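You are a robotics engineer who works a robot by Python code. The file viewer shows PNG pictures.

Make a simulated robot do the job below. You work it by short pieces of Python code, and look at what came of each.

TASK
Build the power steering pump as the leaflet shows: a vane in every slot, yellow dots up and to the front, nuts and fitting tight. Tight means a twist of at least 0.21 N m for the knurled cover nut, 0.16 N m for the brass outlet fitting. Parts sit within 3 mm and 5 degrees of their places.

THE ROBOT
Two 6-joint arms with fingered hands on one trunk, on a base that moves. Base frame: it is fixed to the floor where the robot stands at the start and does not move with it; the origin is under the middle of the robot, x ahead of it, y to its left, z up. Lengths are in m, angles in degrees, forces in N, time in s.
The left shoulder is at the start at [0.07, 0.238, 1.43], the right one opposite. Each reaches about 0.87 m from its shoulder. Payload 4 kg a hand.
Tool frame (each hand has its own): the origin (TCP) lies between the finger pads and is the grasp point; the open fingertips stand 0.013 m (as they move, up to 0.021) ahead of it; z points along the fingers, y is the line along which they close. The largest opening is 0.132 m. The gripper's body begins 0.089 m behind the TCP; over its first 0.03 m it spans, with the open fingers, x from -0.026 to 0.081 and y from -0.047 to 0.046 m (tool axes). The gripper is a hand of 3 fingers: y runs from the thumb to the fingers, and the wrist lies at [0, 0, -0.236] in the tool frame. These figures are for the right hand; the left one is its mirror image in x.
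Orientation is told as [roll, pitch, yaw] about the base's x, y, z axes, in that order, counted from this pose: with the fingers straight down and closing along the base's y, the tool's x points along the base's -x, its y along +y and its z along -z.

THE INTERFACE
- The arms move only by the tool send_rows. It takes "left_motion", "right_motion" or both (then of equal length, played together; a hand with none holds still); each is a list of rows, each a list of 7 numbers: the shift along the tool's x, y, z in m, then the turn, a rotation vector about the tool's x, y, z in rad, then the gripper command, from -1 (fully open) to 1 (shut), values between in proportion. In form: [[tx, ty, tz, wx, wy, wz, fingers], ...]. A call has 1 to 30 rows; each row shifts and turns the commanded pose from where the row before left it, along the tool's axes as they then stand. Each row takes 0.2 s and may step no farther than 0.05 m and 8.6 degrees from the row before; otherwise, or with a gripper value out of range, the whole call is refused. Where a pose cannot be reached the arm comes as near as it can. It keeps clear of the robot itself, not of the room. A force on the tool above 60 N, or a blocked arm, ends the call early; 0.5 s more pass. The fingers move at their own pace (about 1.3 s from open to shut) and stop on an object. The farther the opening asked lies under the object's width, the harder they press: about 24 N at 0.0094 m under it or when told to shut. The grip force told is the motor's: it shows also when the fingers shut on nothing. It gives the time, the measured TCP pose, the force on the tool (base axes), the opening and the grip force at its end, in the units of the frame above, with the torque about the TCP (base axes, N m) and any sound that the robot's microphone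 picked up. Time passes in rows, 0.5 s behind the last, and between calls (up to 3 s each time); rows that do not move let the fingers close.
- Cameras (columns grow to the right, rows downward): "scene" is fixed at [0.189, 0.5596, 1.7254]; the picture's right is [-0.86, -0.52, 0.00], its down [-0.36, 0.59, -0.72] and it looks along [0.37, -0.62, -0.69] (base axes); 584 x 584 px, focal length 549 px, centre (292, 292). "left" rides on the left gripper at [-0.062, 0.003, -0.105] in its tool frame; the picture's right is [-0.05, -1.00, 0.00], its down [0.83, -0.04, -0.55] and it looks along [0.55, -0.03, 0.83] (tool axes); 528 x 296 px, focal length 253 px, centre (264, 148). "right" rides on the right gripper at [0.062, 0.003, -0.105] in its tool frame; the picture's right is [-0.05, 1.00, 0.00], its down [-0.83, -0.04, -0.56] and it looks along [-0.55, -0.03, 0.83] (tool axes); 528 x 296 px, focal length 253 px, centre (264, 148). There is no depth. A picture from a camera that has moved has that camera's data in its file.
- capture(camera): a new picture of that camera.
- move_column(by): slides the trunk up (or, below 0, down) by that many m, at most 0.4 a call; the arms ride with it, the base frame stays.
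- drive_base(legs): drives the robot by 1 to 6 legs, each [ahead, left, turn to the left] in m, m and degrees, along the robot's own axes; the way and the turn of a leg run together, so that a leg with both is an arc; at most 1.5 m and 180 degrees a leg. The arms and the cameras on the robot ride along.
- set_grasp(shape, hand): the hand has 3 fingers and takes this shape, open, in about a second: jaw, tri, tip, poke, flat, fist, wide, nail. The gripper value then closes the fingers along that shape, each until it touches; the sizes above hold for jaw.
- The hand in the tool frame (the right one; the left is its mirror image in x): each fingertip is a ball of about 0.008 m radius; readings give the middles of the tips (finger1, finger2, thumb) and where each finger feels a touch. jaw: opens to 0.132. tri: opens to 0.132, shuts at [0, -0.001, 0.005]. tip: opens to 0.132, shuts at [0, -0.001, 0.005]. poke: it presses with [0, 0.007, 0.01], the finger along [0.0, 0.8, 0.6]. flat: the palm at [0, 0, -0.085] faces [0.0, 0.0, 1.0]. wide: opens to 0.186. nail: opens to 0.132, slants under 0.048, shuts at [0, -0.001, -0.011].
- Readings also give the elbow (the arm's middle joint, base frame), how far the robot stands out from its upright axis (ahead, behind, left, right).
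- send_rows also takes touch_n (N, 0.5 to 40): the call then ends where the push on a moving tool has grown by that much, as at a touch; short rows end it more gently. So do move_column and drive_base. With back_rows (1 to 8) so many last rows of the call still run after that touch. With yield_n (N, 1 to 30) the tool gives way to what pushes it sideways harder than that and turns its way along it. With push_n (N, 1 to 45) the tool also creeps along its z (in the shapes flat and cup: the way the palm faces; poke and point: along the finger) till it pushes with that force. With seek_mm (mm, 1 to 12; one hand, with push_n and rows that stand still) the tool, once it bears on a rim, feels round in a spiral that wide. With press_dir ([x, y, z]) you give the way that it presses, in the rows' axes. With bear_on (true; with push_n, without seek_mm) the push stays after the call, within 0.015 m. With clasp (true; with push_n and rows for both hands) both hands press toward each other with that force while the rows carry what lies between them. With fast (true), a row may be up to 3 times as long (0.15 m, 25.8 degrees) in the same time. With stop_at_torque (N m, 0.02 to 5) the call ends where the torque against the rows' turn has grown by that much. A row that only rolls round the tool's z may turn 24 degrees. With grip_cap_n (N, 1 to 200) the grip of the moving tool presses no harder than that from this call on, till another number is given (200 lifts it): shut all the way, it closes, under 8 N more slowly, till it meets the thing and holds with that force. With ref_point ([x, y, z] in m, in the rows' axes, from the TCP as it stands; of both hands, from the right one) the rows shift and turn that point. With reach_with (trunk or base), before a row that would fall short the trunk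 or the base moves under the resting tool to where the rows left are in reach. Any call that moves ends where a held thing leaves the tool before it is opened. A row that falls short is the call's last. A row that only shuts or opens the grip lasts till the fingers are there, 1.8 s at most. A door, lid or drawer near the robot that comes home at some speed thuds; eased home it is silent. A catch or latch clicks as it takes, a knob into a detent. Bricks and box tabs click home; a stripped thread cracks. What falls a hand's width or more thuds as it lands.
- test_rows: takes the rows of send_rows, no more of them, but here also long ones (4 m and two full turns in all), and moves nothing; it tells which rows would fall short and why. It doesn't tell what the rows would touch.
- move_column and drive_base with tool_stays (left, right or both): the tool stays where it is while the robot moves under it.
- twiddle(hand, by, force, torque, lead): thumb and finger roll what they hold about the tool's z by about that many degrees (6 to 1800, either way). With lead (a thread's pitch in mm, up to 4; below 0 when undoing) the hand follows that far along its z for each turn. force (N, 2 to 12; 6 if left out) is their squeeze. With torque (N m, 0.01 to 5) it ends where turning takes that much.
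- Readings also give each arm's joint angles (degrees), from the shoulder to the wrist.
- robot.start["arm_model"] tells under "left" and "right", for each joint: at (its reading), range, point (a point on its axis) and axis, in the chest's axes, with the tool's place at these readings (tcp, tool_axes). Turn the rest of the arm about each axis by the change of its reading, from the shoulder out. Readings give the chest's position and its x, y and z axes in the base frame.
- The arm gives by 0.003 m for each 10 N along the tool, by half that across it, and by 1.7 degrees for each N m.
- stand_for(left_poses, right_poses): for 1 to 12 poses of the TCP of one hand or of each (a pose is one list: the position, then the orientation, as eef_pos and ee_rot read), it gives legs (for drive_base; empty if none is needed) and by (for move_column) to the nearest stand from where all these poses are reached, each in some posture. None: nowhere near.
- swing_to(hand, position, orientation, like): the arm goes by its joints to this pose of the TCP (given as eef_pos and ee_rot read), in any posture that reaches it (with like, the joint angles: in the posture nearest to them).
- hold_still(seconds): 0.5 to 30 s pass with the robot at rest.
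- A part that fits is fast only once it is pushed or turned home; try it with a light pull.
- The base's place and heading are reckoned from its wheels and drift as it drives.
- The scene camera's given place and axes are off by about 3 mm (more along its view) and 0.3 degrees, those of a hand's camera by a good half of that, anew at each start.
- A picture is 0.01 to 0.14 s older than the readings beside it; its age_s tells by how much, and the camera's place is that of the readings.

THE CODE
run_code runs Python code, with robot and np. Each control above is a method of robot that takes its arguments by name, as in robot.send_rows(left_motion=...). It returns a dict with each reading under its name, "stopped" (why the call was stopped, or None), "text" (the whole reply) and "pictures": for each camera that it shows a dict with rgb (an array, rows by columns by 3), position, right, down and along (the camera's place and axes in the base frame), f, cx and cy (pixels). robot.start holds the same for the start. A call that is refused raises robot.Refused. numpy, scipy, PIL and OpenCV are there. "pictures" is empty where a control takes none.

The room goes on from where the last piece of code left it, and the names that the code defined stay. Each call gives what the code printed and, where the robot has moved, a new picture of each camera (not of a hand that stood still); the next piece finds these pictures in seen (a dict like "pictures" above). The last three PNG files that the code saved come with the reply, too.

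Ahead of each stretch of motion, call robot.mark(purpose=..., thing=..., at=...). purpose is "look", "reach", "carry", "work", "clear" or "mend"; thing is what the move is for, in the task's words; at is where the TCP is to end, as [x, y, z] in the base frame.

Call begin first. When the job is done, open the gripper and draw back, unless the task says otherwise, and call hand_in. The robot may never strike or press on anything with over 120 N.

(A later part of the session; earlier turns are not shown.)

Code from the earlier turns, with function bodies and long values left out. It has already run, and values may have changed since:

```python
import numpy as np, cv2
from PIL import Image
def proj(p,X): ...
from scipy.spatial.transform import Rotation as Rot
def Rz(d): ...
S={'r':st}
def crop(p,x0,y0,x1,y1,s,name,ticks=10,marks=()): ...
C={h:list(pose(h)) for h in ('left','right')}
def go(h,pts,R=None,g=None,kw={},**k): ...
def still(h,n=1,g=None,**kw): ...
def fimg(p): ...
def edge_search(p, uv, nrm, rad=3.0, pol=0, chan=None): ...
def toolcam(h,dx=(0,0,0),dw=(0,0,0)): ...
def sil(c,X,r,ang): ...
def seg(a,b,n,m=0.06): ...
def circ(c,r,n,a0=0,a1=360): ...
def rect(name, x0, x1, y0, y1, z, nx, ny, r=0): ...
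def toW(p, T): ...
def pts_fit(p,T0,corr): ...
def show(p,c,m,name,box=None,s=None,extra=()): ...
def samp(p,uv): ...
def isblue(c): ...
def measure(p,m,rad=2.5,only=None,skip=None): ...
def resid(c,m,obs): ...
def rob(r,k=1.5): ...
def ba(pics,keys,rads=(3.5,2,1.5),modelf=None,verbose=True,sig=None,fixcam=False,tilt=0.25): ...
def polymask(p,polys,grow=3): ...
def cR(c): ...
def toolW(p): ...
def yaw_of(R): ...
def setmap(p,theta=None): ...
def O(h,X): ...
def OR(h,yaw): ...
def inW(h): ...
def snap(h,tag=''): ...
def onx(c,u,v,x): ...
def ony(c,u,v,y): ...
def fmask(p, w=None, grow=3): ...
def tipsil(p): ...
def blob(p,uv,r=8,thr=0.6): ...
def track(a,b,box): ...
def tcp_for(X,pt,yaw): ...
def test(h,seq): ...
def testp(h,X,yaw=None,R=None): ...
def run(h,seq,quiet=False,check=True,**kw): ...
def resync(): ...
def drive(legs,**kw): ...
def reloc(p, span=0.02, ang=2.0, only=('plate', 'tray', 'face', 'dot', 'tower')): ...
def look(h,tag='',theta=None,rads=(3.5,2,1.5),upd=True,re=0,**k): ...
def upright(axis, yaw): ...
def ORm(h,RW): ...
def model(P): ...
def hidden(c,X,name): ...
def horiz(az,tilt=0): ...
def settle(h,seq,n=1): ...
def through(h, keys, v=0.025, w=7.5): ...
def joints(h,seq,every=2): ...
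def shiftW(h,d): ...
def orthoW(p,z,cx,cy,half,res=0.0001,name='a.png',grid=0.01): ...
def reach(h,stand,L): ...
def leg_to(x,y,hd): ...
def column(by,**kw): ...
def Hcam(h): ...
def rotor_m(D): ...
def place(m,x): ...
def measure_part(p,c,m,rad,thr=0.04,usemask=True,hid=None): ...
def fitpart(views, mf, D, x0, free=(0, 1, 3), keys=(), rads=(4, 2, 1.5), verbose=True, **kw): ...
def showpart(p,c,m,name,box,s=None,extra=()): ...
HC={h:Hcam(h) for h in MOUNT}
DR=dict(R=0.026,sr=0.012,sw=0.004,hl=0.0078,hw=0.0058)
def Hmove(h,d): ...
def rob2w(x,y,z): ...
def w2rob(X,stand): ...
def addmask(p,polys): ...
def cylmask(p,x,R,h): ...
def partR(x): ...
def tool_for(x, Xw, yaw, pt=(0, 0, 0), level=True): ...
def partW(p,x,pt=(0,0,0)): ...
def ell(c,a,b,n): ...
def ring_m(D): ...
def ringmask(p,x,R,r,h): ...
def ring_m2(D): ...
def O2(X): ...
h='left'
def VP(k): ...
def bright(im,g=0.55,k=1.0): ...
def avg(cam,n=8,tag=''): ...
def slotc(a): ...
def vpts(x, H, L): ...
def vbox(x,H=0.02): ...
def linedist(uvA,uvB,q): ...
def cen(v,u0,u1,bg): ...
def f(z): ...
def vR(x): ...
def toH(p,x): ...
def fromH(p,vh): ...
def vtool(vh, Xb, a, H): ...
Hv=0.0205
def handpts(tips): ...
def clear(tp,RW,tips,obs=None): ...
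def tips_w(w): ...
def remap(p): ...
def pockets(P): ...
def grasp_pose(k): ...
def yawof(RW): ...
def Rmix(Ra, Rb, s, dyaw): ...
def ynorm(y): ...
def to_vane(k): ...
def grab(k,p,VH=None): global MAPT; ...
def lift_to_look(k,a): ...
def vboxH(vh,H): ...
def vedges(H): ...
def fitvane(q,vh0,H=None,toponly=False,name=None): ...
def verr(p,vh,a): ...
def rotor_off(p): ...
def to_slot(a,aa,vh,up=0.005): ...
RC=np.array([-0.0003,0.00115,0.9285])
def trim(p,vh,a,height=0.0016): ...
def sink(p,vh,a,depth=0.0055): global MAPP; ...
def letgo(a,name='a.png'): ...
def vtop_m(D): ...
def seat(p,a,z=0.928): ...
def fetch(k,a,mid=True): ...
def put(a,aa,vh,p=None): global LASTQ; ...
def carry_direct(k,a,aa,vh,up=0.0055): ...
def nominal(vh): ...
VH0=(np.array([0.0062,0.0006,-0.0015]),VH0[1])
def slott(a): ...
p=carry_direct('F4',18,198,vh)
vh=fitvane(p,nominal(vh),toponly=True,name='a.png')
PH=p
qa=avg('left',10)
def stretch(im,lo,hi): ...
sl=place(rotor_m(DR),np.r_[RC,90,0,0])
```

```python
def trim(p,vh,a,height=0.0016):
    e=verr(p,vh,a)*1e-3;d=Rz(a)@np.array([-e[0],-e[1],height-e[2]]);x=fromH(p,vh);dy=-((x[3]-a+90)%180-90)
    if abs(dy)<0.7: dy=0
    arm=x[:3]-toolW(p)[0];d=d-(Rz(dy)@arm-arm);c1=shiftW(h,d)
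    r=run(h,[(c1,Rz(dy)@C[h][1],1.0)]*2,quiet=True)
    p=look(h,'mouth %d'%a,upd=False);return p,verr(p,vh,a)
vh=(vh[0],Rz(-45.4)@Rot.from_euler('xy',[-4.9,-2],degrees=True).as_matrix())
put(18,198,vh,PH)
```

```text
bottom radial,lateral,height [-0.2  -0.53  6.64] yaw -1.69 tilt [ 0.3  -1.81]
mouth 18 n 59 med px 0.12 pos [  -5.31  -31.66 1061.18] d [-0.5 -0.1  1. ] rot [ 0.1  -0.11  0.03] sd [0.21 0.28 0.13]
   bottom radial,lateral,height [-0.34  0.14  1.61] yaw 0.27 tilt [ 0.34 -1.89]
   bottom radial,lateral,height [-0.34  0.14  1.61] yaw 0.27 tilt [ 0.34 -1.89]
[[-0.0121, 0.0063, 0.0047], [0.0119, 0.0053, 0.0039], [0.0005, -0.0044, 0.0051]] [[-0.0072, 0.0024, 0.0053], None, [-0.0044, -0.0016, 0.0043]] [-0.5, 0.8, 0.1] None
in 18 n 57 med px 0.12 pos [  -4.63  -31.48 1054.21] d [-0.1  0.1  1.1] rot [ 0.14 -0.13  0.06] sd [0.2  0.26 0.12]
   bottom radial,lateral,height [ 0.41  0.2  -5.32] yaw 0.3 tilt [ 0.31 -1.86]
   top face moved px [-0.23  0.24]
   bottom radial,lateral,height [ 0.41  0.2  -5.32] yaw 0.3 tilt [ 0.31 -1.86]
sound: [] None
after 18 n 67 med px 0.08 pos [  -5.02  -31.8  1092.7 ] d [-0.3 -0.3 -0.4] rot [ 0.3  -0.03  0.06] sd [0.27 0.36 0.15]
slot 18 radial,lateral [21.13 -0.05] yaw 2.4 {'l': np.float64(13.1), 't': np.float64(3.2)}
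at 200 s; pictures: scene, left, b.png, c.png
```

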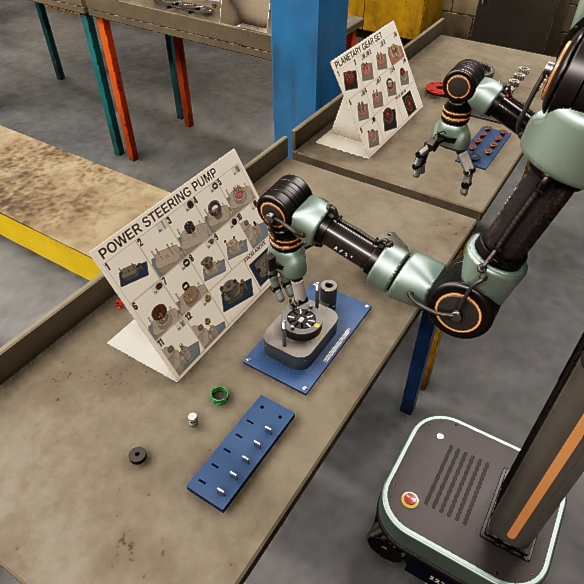

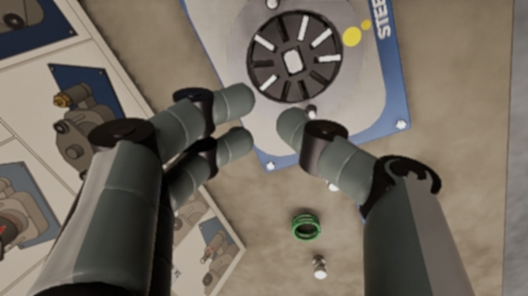

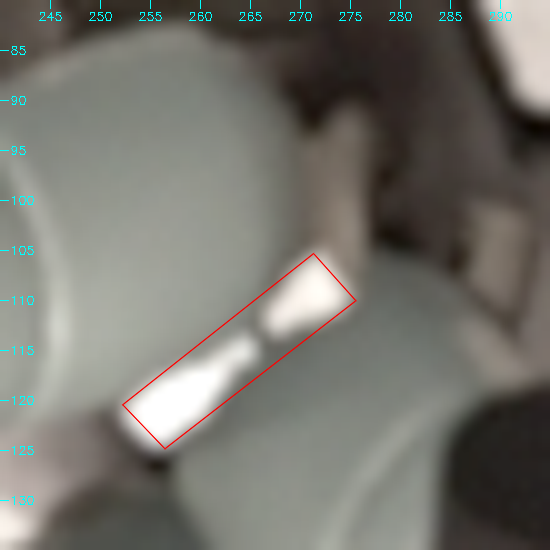

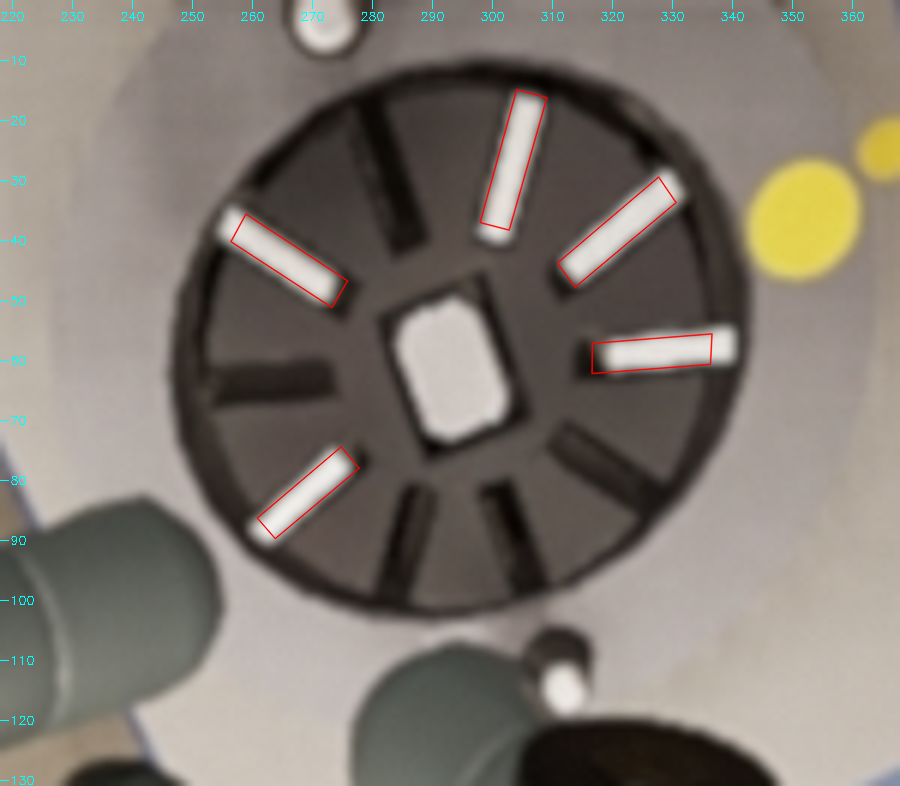

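```python
def slott(a): 
    X=slotc(a);r_=np.linalg.norm((X-RC)[:2]);return RC+Rz(a)@[min(r_,0.0199),0,0]
vh=fetch('N4',54,mid=False)
p=carry_direct('N4',54,234,vh);vh=fitvane(p,nominal(vh),toponly=True);verr(p,vh,54);PH=p
def corner(vh,name='a.png'):
    qa=avg('left',8);im=stretch(qa['rgb'],30,150)
    A=crop(im,250,80,290,128,16,None,ticks=5);B=crop(im,250,80,290,128,16,None,ticks=5,marks=[proj(HC['left'],e) for e in vboxH(vh,Hv)])
    Image.fromarray(np.hstack([A,B])).save(name)
corner(vh)
tp,tR=toolW(p);print(clear(tp-[0,0,0.011],tR,S['r']['left_fingertips']),clear(tp-[0,0,0.011],tR,tips_w(0.01)))
```

```text
rows 14 least clearance 19.3
t 204.0 left [0.5259 0.2493 0.9059] [3.8, -4.0, -138.4] F [0.7, 0.8, 0.3] T [0.03, 0.0, 0.04] w 0.0106 g 0.1 stop: None
   meas-cmd mm [-1.4 -1.4 -0.2] deg [-0.    0.24 -0.08] q [7.2, 45.6, 0.0, 52.2, 53.5, -73.6, -76.2]
hover N4 n 42 med px 0.14 pos [-106.46  329.47 1014.32] d [-0.4 -1.9 -1.6] rot [ 0.33 -0.09  0.28] sd [0.44 0.38 0.28]
tool err [-0.34 -1.06 -1.36] [-0.3383  0.1139  0.2192]
at N4 n 39 med px 0.16 pos [-106.12  331.02  997.43] d [ 0.3 -0.1  0.2] rot [ 0.18 -0.04  0.15] sd [0.38 0.36 0.28]
tool err [0.32 0.3  0.81]
t 206.3 left [0.527  0.2508 0.8886] [3.9, -3.8, -138.2] F [-0.2, -0.4, 0.6] T [-0.02, -0.03, 0.01] w 0.0 g 3.8 stop: None
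   meas-cmd mm [-0.4 -0.7  0.4] deg [0.06 0.03 0.13] q [10.6, 43.3, 0.0, 45.9, 51.2, -71.5, -79.5]
[[-0.0126, 0.0063, 0.0046], [0.0123, 0.0046, 0.005], [0.0005, -0.0067, 0.0041]] [[-0.007, 0.0013, 0.0048], None, [-0.0026, -0.0006, 0.0053]]
held N4 n 31 med px 0.20 pos [-105.36  330.51  996.95] d [ 1.4 -0.3  0.5] rot [0.27 0.01 0.12] sd [0.41 0.38 0.44]
tool err [0.94 0.02 0.35]
pick [ 6.87 -0.09 -1.83] [  5.58  -1.41 -22.24]
rows 21 least clearance 8.8
[[-0.0126, 0.0059, 0.0053], [0.012, 0.0034, 0.0054], [-0.0004, -0.006, 0.0045]] [[-0.0074, 0.002, 0.0045], None, [-0.0007, -0.0009, 0.0046]] None
over 54 n 122 med px 0.10 pos [  14.41  -27.19 1064.08] d [ 0.6  1.1 -1.1] rot [ 0.11  0.16 -0.03] sd [0.11 0.15 0.1 ]
vane in hand [ 6.62 -0.32 -1.83] [ -5.5  -1.  -44.4] bottom [  5.5   -1.96 -22.23] edges 12 / 12 rms px 0.42
   bottom radial,lateral,height [0.96 1.06 4.48] yaw -0.38 tilt [-0.51 -0.95]
{'dwlL': np.float64(1.6), 'dwlR': np.float64(39.7), 'studL': np.float64(16.6), 'studR': np.float64(64.6), 'ring': np.float64(1.7), 'shaft': np.float64(9.2), 'tower': np.float64(99.5), 'face': np.float64(22.5)} {'dwlL': np.float64(1.9), 'dwlR': np.float64(44.3), 'studL': np.float64(21.1), 'studR': np.float64(68.4), 'ring': np.float64(2.6), 'shaft': np.float64(8.6), 'tower': np.float64(102.5), 'face': np.float64(23.4)}
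at 211 s; pictures: scene, left, a.png
```

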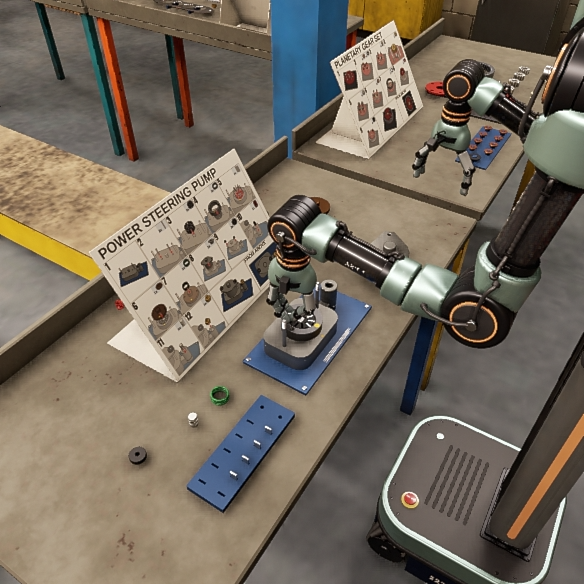

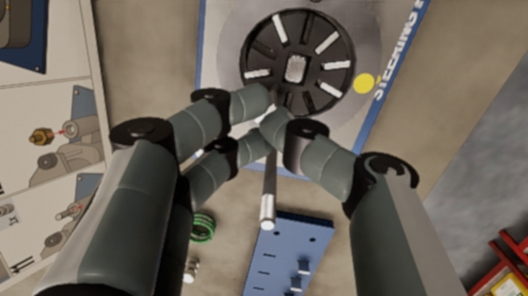

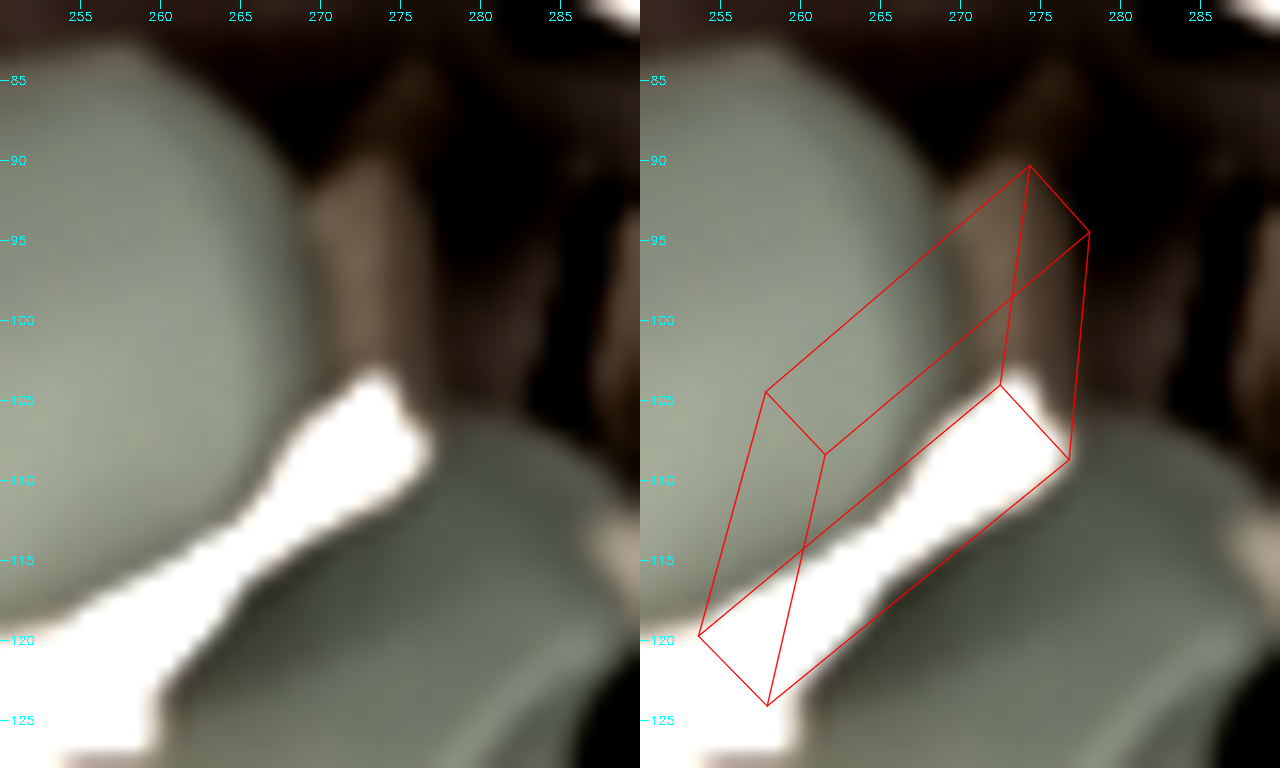

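```python
vh=(vh[0],Rz(-44.4)@Rot.from_euler('xy',[-4.6,-1],degrees=True).as_matrix())
put(54,234,vh,PH)
```

```text
bottom radial,lateral,height [0.95 0.74 4.48] yaw -0.4 tilt [ 0.37 -0.99]
mouth 54 n 117 med px 0.11 pos [  13.45  -27.71 1061.84] d [-0.4  2.  -0.4] rot [ 0.04  0.15 -0.02] sd [0.11 0.15 0.1 ]
   bottom radial,lateral,height [0.02 1.26 2.27] yaw -0.39 tilt [ 0.35 -0.96]
   bottom radial,lateral,height [0.02 1.26 2.27] yaw -0.39 tilt [ 0.35 -0.96]
mouth 54 n 105 med px 0.10 pos [  14.08  -29.34 1060.74] d [-0.8  1.1 -0.6] rot [ 0.05  0.12 -0.03] sd [0.11 0.17 0.1 ]
   bottom radial,lateral,height [-0.88 -0.25  1.17] yaw -0.4 tilt [ 0.36 -0.94]
   bottom radial,lateral,height [-0.88 -0.25  1.17] yaw -0.4 tilt [ 0.36 -0.94]
[[-0.0126, 0.0059, 0.0053], [0.012, 0.0034, 0.0054], [-0.0004, -0.006, 0.0045]] [[-0.0074, 0.0011, 0.0043], None, [-0.0009, -0.001, 0.0046]] [-1.0, 0.2, 0.3] None
in 54 n 95 med px 0.12 pos [  14.68  -29.04 1053.59] d [-0.6  0.7 -1.1] rot [ 0.03  0.08 -0.01] sd [0.11 0.17 0.1 ]
   bottom radial,lateral,height [-0.44 -0.49 -6.01] yaw -0.38 tilt [ 0.34 -1.01]
   top face moved px [-0.06  0.02]
   bottom radial,lateral,height [-0.44 -0.49 -6.01] yaw -0.38 tilt [ 0.34 -1.01]
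sound: [] None
after 54 n 170 med px 0.12 pos [  14.65  -29.61 1094.1 ] d [-0.4 -0.  -0.6] rot [ 0.18  0.09 -0.04] sd [0.15 0.13 0.12]
slot 54 radial,lateral [19.72 -0.17] yaw 1.0 {'l': np.float64(13.1), 't': np.float64(3.2)}
at 216 s; pictures: scene, left, b.png, c.png
```

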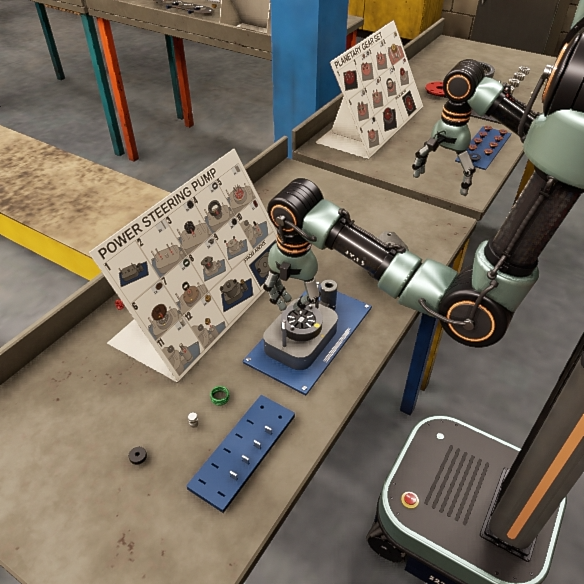

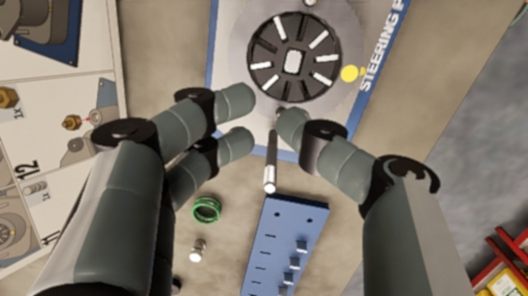

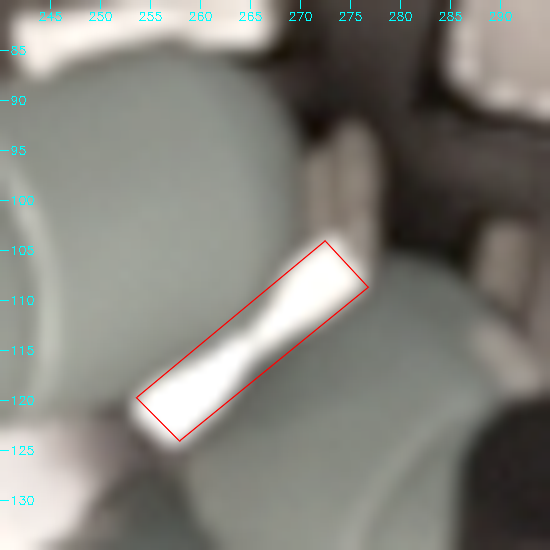

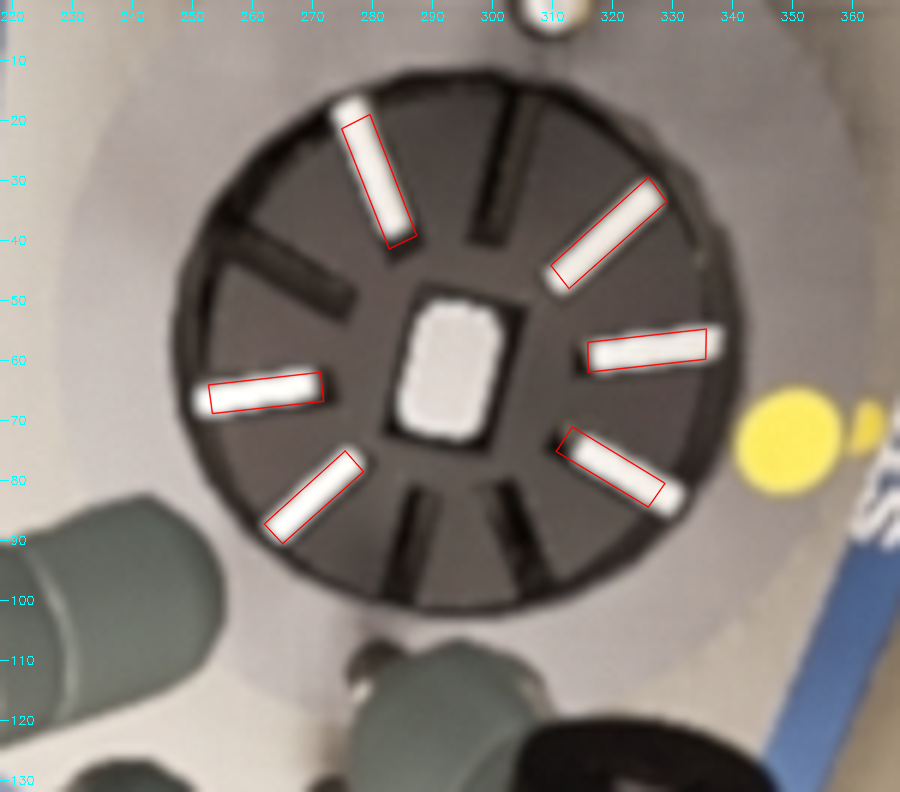

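```python
def nominal(vh):
    R=Rz(Rot.from_matrix(vh[1]).as_euler('xyz',degrees=True)[2])@Rot.from_euler('xy',[-5.1,-1.2],degrees=True).as_matrix();return (vh[0],R)
vh=fetch('N3',-18,mid=False)
p=carry_direct('N3',-18,162,vh);vh=fitvane(p,nominal(vh),toponly=True);verr(p,vh,-18);PH=p
corner(vh)
tp,tR=toolW(p);print(clear(tp-[0,0,0.011],tR,S['r']['left_fingertips']),clear(tp-[0,0,0.011],tR,tips_w(0.01)),clear(tp+[0,0,0.01],tR,tips_w(0.01)),clear(tp+[0,0,0.03],tR,tips_w(0.01)))
```

```text
rows 13 least clearance 14.9
t 219.5 left [0.5248 0.2157 0.9098] [4.2, -3.7, -138.3] F [-0.7, 0.3, -0.2] T [0.03, 0.02, -0.02] w 0.0087 g 0.1 stop: None
   meas-cmd mm [-0.3 -1.8  3. ] deg [-0.1  -0.25  0.05] q [1.2, 45.6, 0.0, 62.9, 54.0, -74.2, -68.6]
hover N3 n 55 med px 0.15 pos [-107.24  296.06 1017.35] d [-0.3 -1.4  1.7] rot [ 0.19 -0.18  0.13] sd [0.41 0.3  0.29]
tool err [ 0.01 -0.92  1.96] [0.2291 0.3809 0.1651]
at N3 n 55 med px 0.18 pos [-107.31  296.76  996.12] d [-0.3 -0.9 -1.1] rot [ 0.34 -0.25  0.11] sd [0.31 0.24 0.24]
tool err [ 0.07 -0.2  -0.22]
t 221.8 left [0.5237 0.2173 0.8881] [4.2, -3.7, -138.2] F [0.8, 0.4, -0.1] T [-0.02, -0.02, -0.01] w 0.0 g 4.0 stop: None
   meas-cmd mm [-1.4 -1.3  1.5] deg [-0.1  -0.25  0.15] q [4.0, 42.9, 0.0, 56.8, 51.6, -72.1, -72.1]
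[[-0.0123, 0.0059, 0.0047], [0.0126, 0.0044, 0.0037], [-0.0005, -0.0067, 0.0021]] [[-0.0078, 0.0022, 0.0038], None, [-0.0032, -0.0006, 0.004]]
held N3 n 47 med px 0.16 pos [-107.66  297.91  995.38] d [-0.7  0.4 -2. ] rot [ 0.13 -0.15  0.03] sd [0.35 0.29 0.28]
tool err [-0.47  0.84 -1.06]
pick [ 6.52  1.58 -0.49] [  5.27   0.08 -20.9 ]
rows 21 least clearance 10.7
[[-0.0123, 0.0059, 0.0047], [0.0113, 0.0035, 0.0036], [0.0002, -0.0054, 0.004]] [[-0.0073, 0.0009, 0.005], None, [-0.0034, -0.001, 0.0039]] None
over -18 n 83 med px 0.24 pos [ -24.79  -21.39 1062.07] d [ 1.1 -2.  -1.5] rot [ 0.28 -0.15 -0.03] sd [0.09 0.12 0.08]
vane in hand [ 5.7   0.83 -0.49] [ -5.1  -1.3 -44.9] bottom [  4.74  -0.77 -20.91] edges 12 / 12 rms px 0.43
   bottom radial,lateral,height [1.63 0.11 4.13] yaw -0.74 tilt [ 0.06 -0.58]
{'dwlL': np.float64(21.6), 'dwlR': np.float64(14.4), 'studL': np.float64(8.9), 'studR': np.float64(24.5), 'ring': np.float64(1.6), 'shaft': np.float64(8.2), 'tower': np.float64(63.7), 'face': np.float64(22.4)} {'dwlL': np.float64(16.0), 'dwlR': np.float64(13.4), 'studL': np.float64(4.3), 'studR': np.float64(23.5), 'ring': np.float64(0.8), 'shaft': np.float64(6.5), 'tower': np.float64(59.6), 'face': np.float64(21.6)} {'dwlL': np.float64(27.8), 'dwlR': np.float64(23.0), 'studL': np.float64(16.3), 'studR': np.float64(25.2), 'ring': np.float64(21.8), 'shaft': np.float64(22.4), 'tower': np.float64(69.5), 'face': np.float64(42.6)} {'dwlL': np.float64(42.2), 'dwlR': np.float64(39.6), 'studL': np.float64(31.5), 'studR': np.float64(30.3), 'ring': np.float64(41.8), 'shaft': np.float64(41.3), 'tower': np.float64(80.1), 'face': np.float64(62.6)}
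at 227 s; pictures: scene, left, a.png
```

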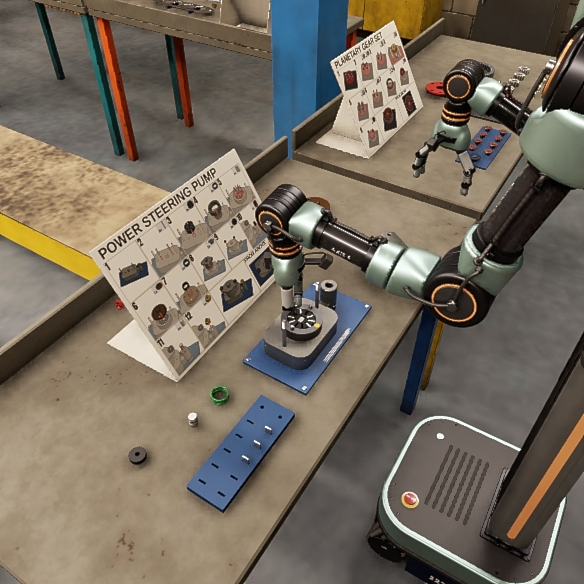

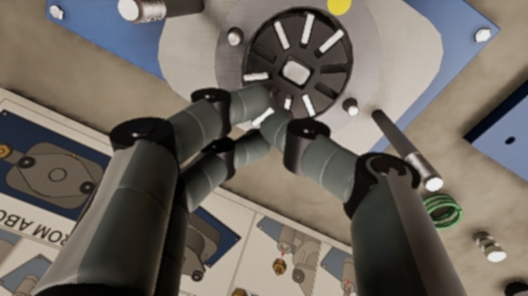

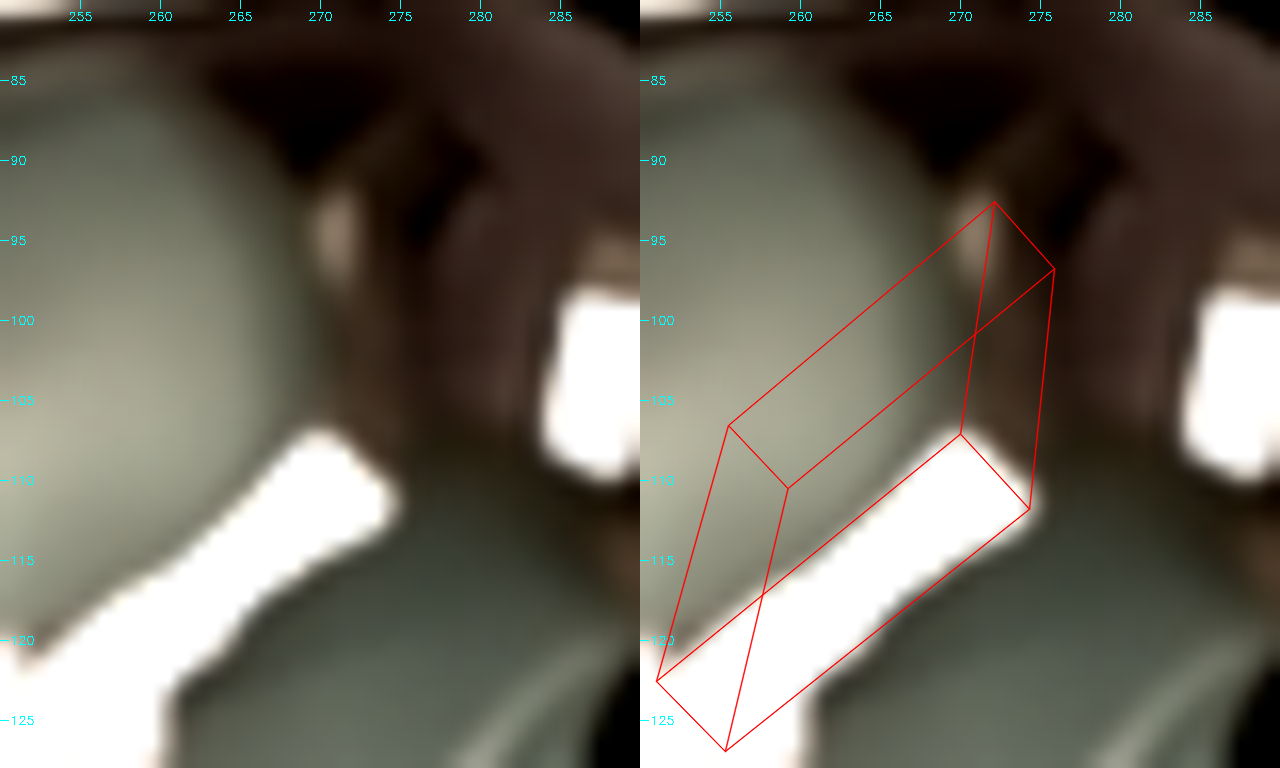

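```python
vh=(vh[0],Rz(-44.9)@Rot.from_euler('xy',[-4.6,-2],degrees=True).as_matrix())
put(-18,162,vh,PH)
```

```text
bottom radial,lateral,height [ 1.37 -0.05  4.14] yaw -0.85 tilt [ 0.53 -1.32]
mouth -18 n 86 med px 0.22 pos [ -26.08  -22.12 1059.68] d [ 0.7 -2.7 -1.4] rot [ 0.23 -0.2   0.14] sd [0.09 0.11 0.08]
   bottom radial,lateral,height [-0.2  -0.73  1.68] yaw -0.09 tilt [ 0.56 -1.39]
   bottom radial,lateral,height [-0.2  -0.73  1.68] yaw -0.09 tilt [ 0.56 -1.39]
[[-0.0123, 0.0059, 0.0047], [0.0113, 0.0035, 0.0036], [0.0002, -0.0054, 0.004]] [[-0.0076, 0.0007, 0.0045], None, [-0.0034, -0.0006, 0.0038]] [0.9, -0.2, 1.0] None
in -18 n 83 med px 0.23 pos [ -25.51  -21.17 1053.35] d [ 0.9 -2.2 -0.6] rot [ 0.21 -0.21  0.15] sd [0.08 0.11 0.07]
   bottom radial,lateral,height [ 0.08  0.33 -4.64] yaw -0.08 tilt [ 0.58 -1.38]
   top face moved px [-0.1   0.11]
   bottom radial,lateral,height [ 0.08  0.33 -4.64] yaw -0.08 tilt [ 0.58 -1.38]
sound: [] None
after -18 n 113 med px 0.15 pos [ -26.46  -21.86 1093.01] d [ 0.1 -2.4 -0.7] rot [ 0.11 -0.18  0.02] sd [0.13 0.13 0.1 ]
slot -18 radial,lateral [20.11 -0.14] yaw 0.6 {'l': np.float64(13.1), 't': np.float64(3.2)}
at 231 s; pictures: scene, left, b.png, c.png
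```

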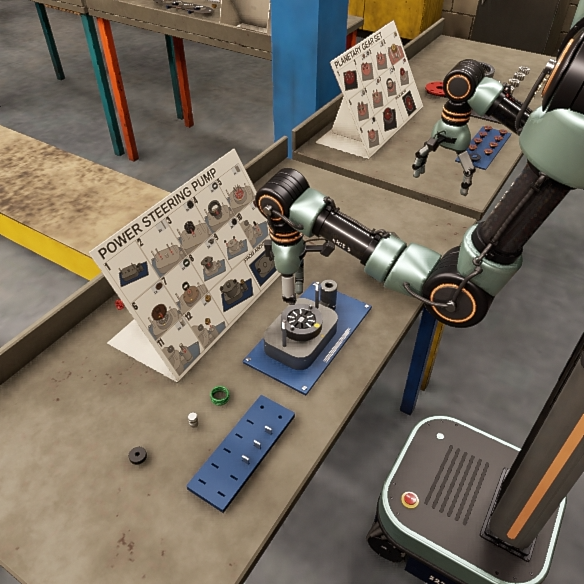

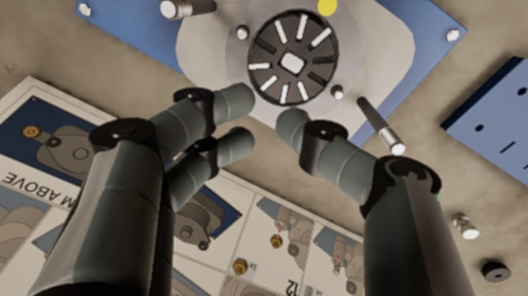

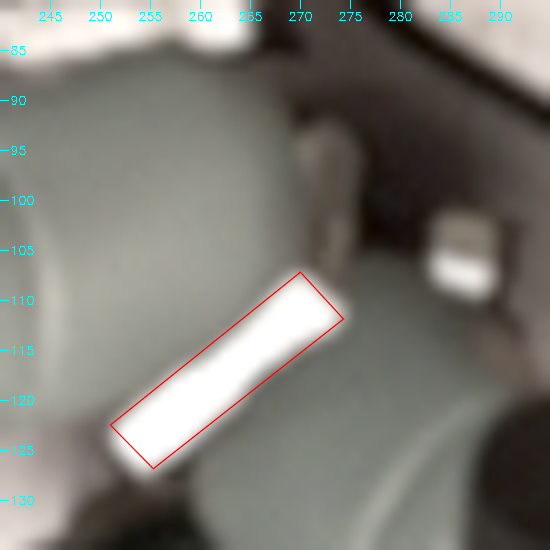

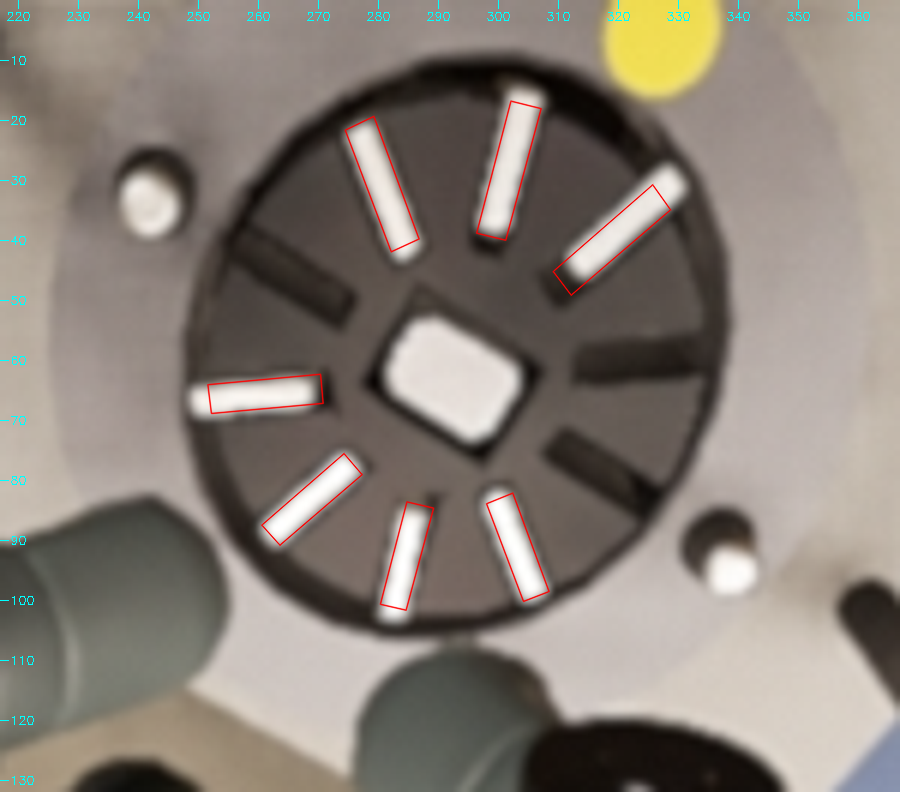

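```python
def slott(a): 
    r_={90:0.0194,-90:0.0200}.get(a,0.0199);return RC+Rz(a)@[r_,0,0]
vh=fetch('N2',-90,mid=True)
p=to_slot(-90,-90,vh,up=0.0055);PH=p;corner(vh,'b.png')
tp,tR=toolW(p);print(clear(tp-[0,0,0.011],tR,S['r']['left_fingertips']),clear(tp-[0,0,0.011],tR,tips_w(0.01)))
```

```text
rows 12 least clearance 20.1
t 234.4 left [0.5253 0.1839 0.908 ] [4.0, -3.9, -138.1] F [0.3, 0.2, 0.0] T [0.01, 0.0, 0.01] w 0.0105 g 0.1 stop: None
   meas-cmd mm [1.1 0.1 1.4] deg [-0.08  0.04  0.23] q [-1.5, 43.7, 0.0, 69.2, 51.6, -75.2, -63.2]
hover N2 n 63 med px 0.12 pos [-105.75  263.83 1014.65] d [ 0.6  0.5 -1.2] rot [ 0.16 -0.15 -0.02] sd [0.39 0.25 0.27]
tool err [ 0.88  0.83 -0.98] [0.0285 0.1357 0.212 ]
at N2 n 65 med px 0.16 pos [-106.68  262.3   998.06] d [-0.3 -1.   0.7] rot [ 0.1  -0.2  -0.02] sd [0.28 0.22 0.23]
tool err [ 0.05 -0.8   1.44]
t 237.0 left [0.5242 0.1821 0.8886] [4.0, -3.9, -138.1] F [0.1, -0.8, 0.8] T [0.0, -0.04, -0.01] w 0.0003 g 4.2 stop: None
   meas-cmd mm [ 0.9 -1.7  0.9] deg [-0.08  0.04  0.23] q [0.2, 41.4, 0.0, 65.2, 49.6, -73.5, -65.6]
[[-0.0118, 0.0049, 0.0051], [0.0124, 0.0021, 0.0039], [0.0006, -0.0072, 0.0027]] [[-0.0068, 0.0009, 0.0052], None, [-0.0027, -0.002, 0.0033]]
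held N2 n 54 med px 0.11 pos [-106.55  263.45  996.17] d [-0.2 -0.6  0.3] rot [ 0.06 -0.24 -0.09] sd [0.32 0.25 0.26]
tool err [ 0.29  0.21 -0.46]
pick [ 6.59  0.56 -1.05] [  5.27  -0.91 -21.45]
t 240.3 left [ 0.548  -0.0089  1.0102] [4.0, -3.9, -138.1] F [0.1, -0.4, -0.1] T [0.02, 0.02, -0.02] w 0.0003 g 4.0 stop: None
   meas-cmd mm [ 1.  -2.7  3.9] deg [-0.08  0.04  0.23] q [-2.2, 29.5, 0.0, 106.4, 35.8, -101.3, -37.6]
[[-0.0128, 0.005, 0.006], [0.0124, 0.0021, 0.0039], [0.0002, -0.0067, 0.0043]] [[-0.007, 0.0006, 0.0047], None, [-0.002, -0.0013, 0.0039]]
vane in hand [ 5.97  0.15 -1.05] [ -6.1  -1.7 -44.2] bottom [  4.89  -1.83 -21.42] edges 20 / 20 rms px 0.36
rows 15 least clearance 10.2
[[-0.0128, 0.005, 0.006], [0.0124, 0.0021, 0.0039], [0.0002, -0.0067, 0.0043]] [[-0.0067, 0.0011, 0.0046], None, [-0.0022, -0.0006, 0.0036]] None
over -90 n 71 med px 0.08 pos [  26.5   -57.76 1064.25] d [-0.9  0.7  0.6] rot [0.22 0.15 0.03] sd [0.08 0.09 0.1 ]
   bottom radial,lateral,height [-1.21 -1.32  6.3 ] yaw -0.21 tilt [-0.28  0.26]
   rotor seen at [-0.48  1.53] ring [-0.68  0.67]
{'dwlL': np.float64(23.0), 'dwlR': np.float64(5.3), 'studL': np.float64(32.7), 'studR': np.float64(23.7), 'ring': np.float64(3.8), 'shaft': np.float64(3.6), 'tower': np.float64(62.0), 'face': np.float64(24.6)} {'dwlL': np.float64(17.8), 'dwlR': np.float64(7.7), 'studL': np.float64(29.4), 'studR': np.float64(24.1), 'ring': np.float64(3.2), 'shaft': np.float64(2.2), 'tower': np.float64(60.1), 'face': np.float64(24.0)}
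at 244 s; pictures: scene, left, a.png, b.png
```

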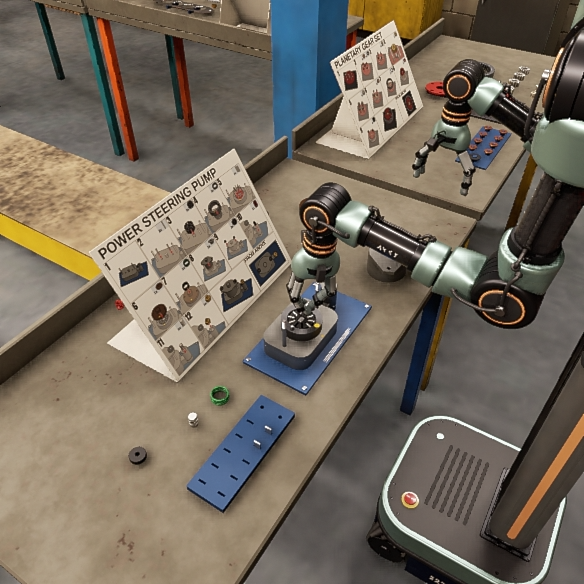

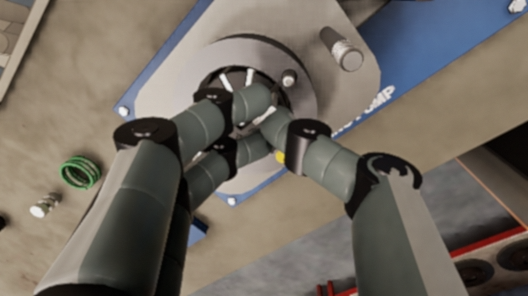

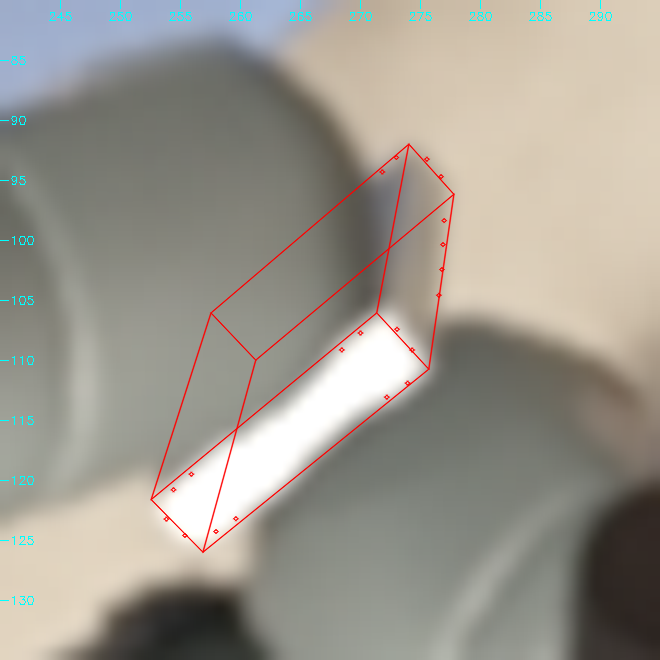

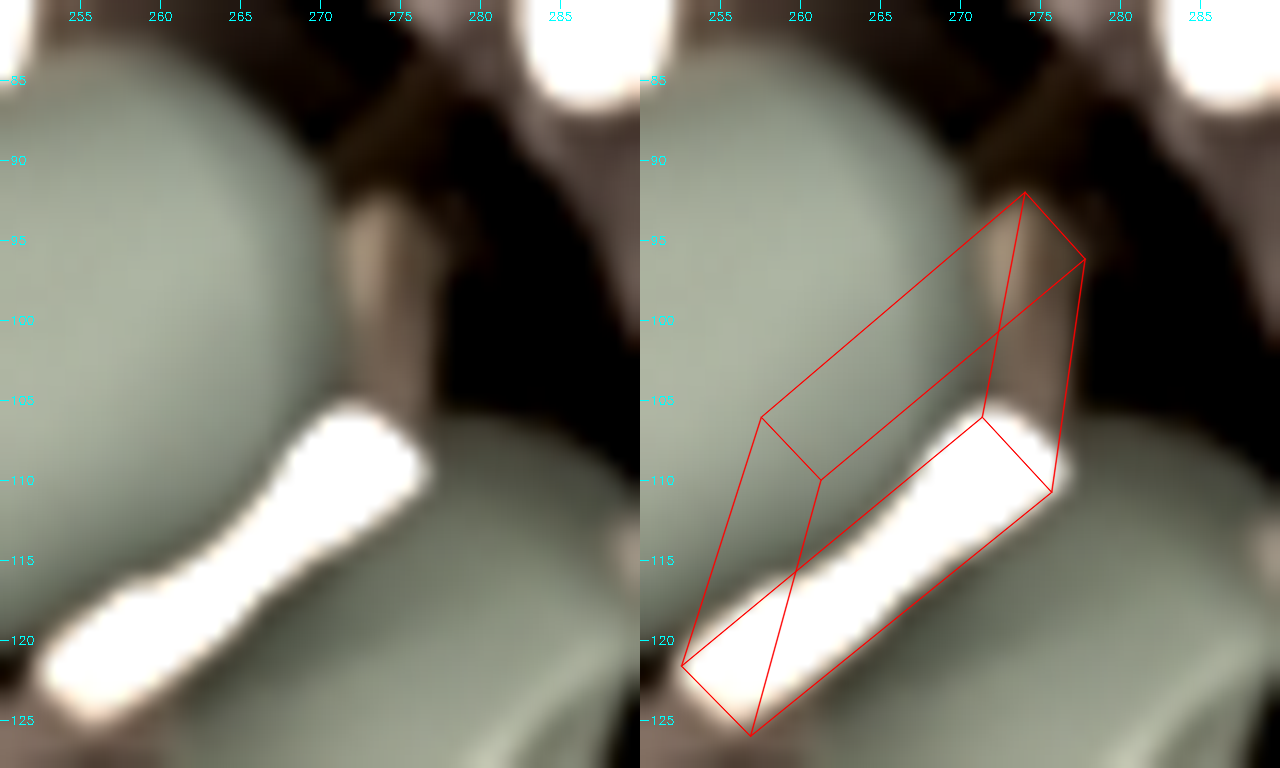

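```python
def slott(a): 
    r_={90:0.0197,-90:0.0202}.get(a,0.0199);return RC+Rz(a)@[r_,0,0]
def put(a,aa,vh,p=None,rtol=1.5):
    global LASTQ
    if p is None: p=to_slot(a,aa,vh,up=0.0055)
    p,e=trim(p,vh,a)
    if abs(e[1])>0.9 or abs(e[0])>rtol:
        p,e=trim(p,vh,a,min(e[2]*1e-3,0.0014))
    assert abs(e[1])<0.9 and abs(e[0])<rtol+0.2 and e[2]>0
    q=sink(p,vh,a);LASTQ=(p,q);mv=track(p,q,(258,107,273,119))
    crop(bright(q['rgb'],0.7,1.2),240,80,295,135,10,'b.png',ticks=5,marks=[proj(HC['left'],e) for e in vboxH(vh,Hv)[:1]])
    e=verr(q,vh,a)
    if np.abs(mv).max()<0.6 and e[2]<-3.5 and not S['r']['stopped']:
        p=letgo(a,'c.png');seat(p,a);return True
    print('NOT RELEASED');return False
put(-90,-90,vh,PH,rtol=0.9)
```

```text
bottom radial,lateral,height [-1.41 -1.32  6.3 ] yaw -0.21 tilt [-0.28  0.26]
mouth -90 n 79 med px 0.08 pos [  29.28  -59.03 1058.74] d [ 0.3  0.7 -0.2] rot [ 0.17  0.27 -0.05] sd [0.07 0.09 0.09]
   bottom radial,lateral,height [0.03 1.06 0.83] yaw 0.22 tilt [-0.33  0.28]
   bottom radial,lateral,height [0.03 1.06 0.83] yaw 0.22 tilt [-0.33  0.28]
mouth -90 n 75 med px 0.08 pos [  27.77  -59.06 1059.24] d [-0.3  0.5  0.3] rot [ 0.2   0.18 -0.06] sd [0.09 0.08 0.09]
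   bottom radial,lateral,height [ 0.14 -0.4   1.29] yaw 0.2 tilt [-0.31  0.24]
   bottom radial,lateral,height [ 0.14 -0.4   1.29] yaw 0.2 tilt [-0.31  0.24]
[[-0.012, 0.0053, 0.0047], [0.0124, 0.0021, 0.0039], [0.0002, -0.0067, 0.0043]] [[-0.0067, 0.0007, 0.005], None, [-0.0033, -0.0023, 0.0048]] [0.2, 0.0, 0.1] None
in -90 n 70 med px 0.07 pos [  28.    -58.72 1052.79] d [-0.2  0.9  0.6] rot [ 0.11  0.23 -0.07] sd [0.07 0.07 0.08]
   bottom radial,lateral,height [-0.17 -0.12 -5.18] yaw 0.2 tilt [-0.28  0.23]
   top face moved px [0.02 0.  ]
   bottom radial,lateral,height [-0.17 -0.12 -5.18] yaw 0.2 tilt [-0.28  0.23]
sound: [] None
after -90 n 96 med px 0.09 pos [  29.1   -59.7  1092.93] d [ 1.1 -0.2  0.7] rot [0.21 0.26 0.01] sd [0.12 0.12 0.11]
slot -90 radial,lateral [19.13 -0.15] yaw -0.1 {'l': np.float64(13.2), 't': np.float64(3.2)}
at 248 s; pictures: scene, left, b.png, c.png
```

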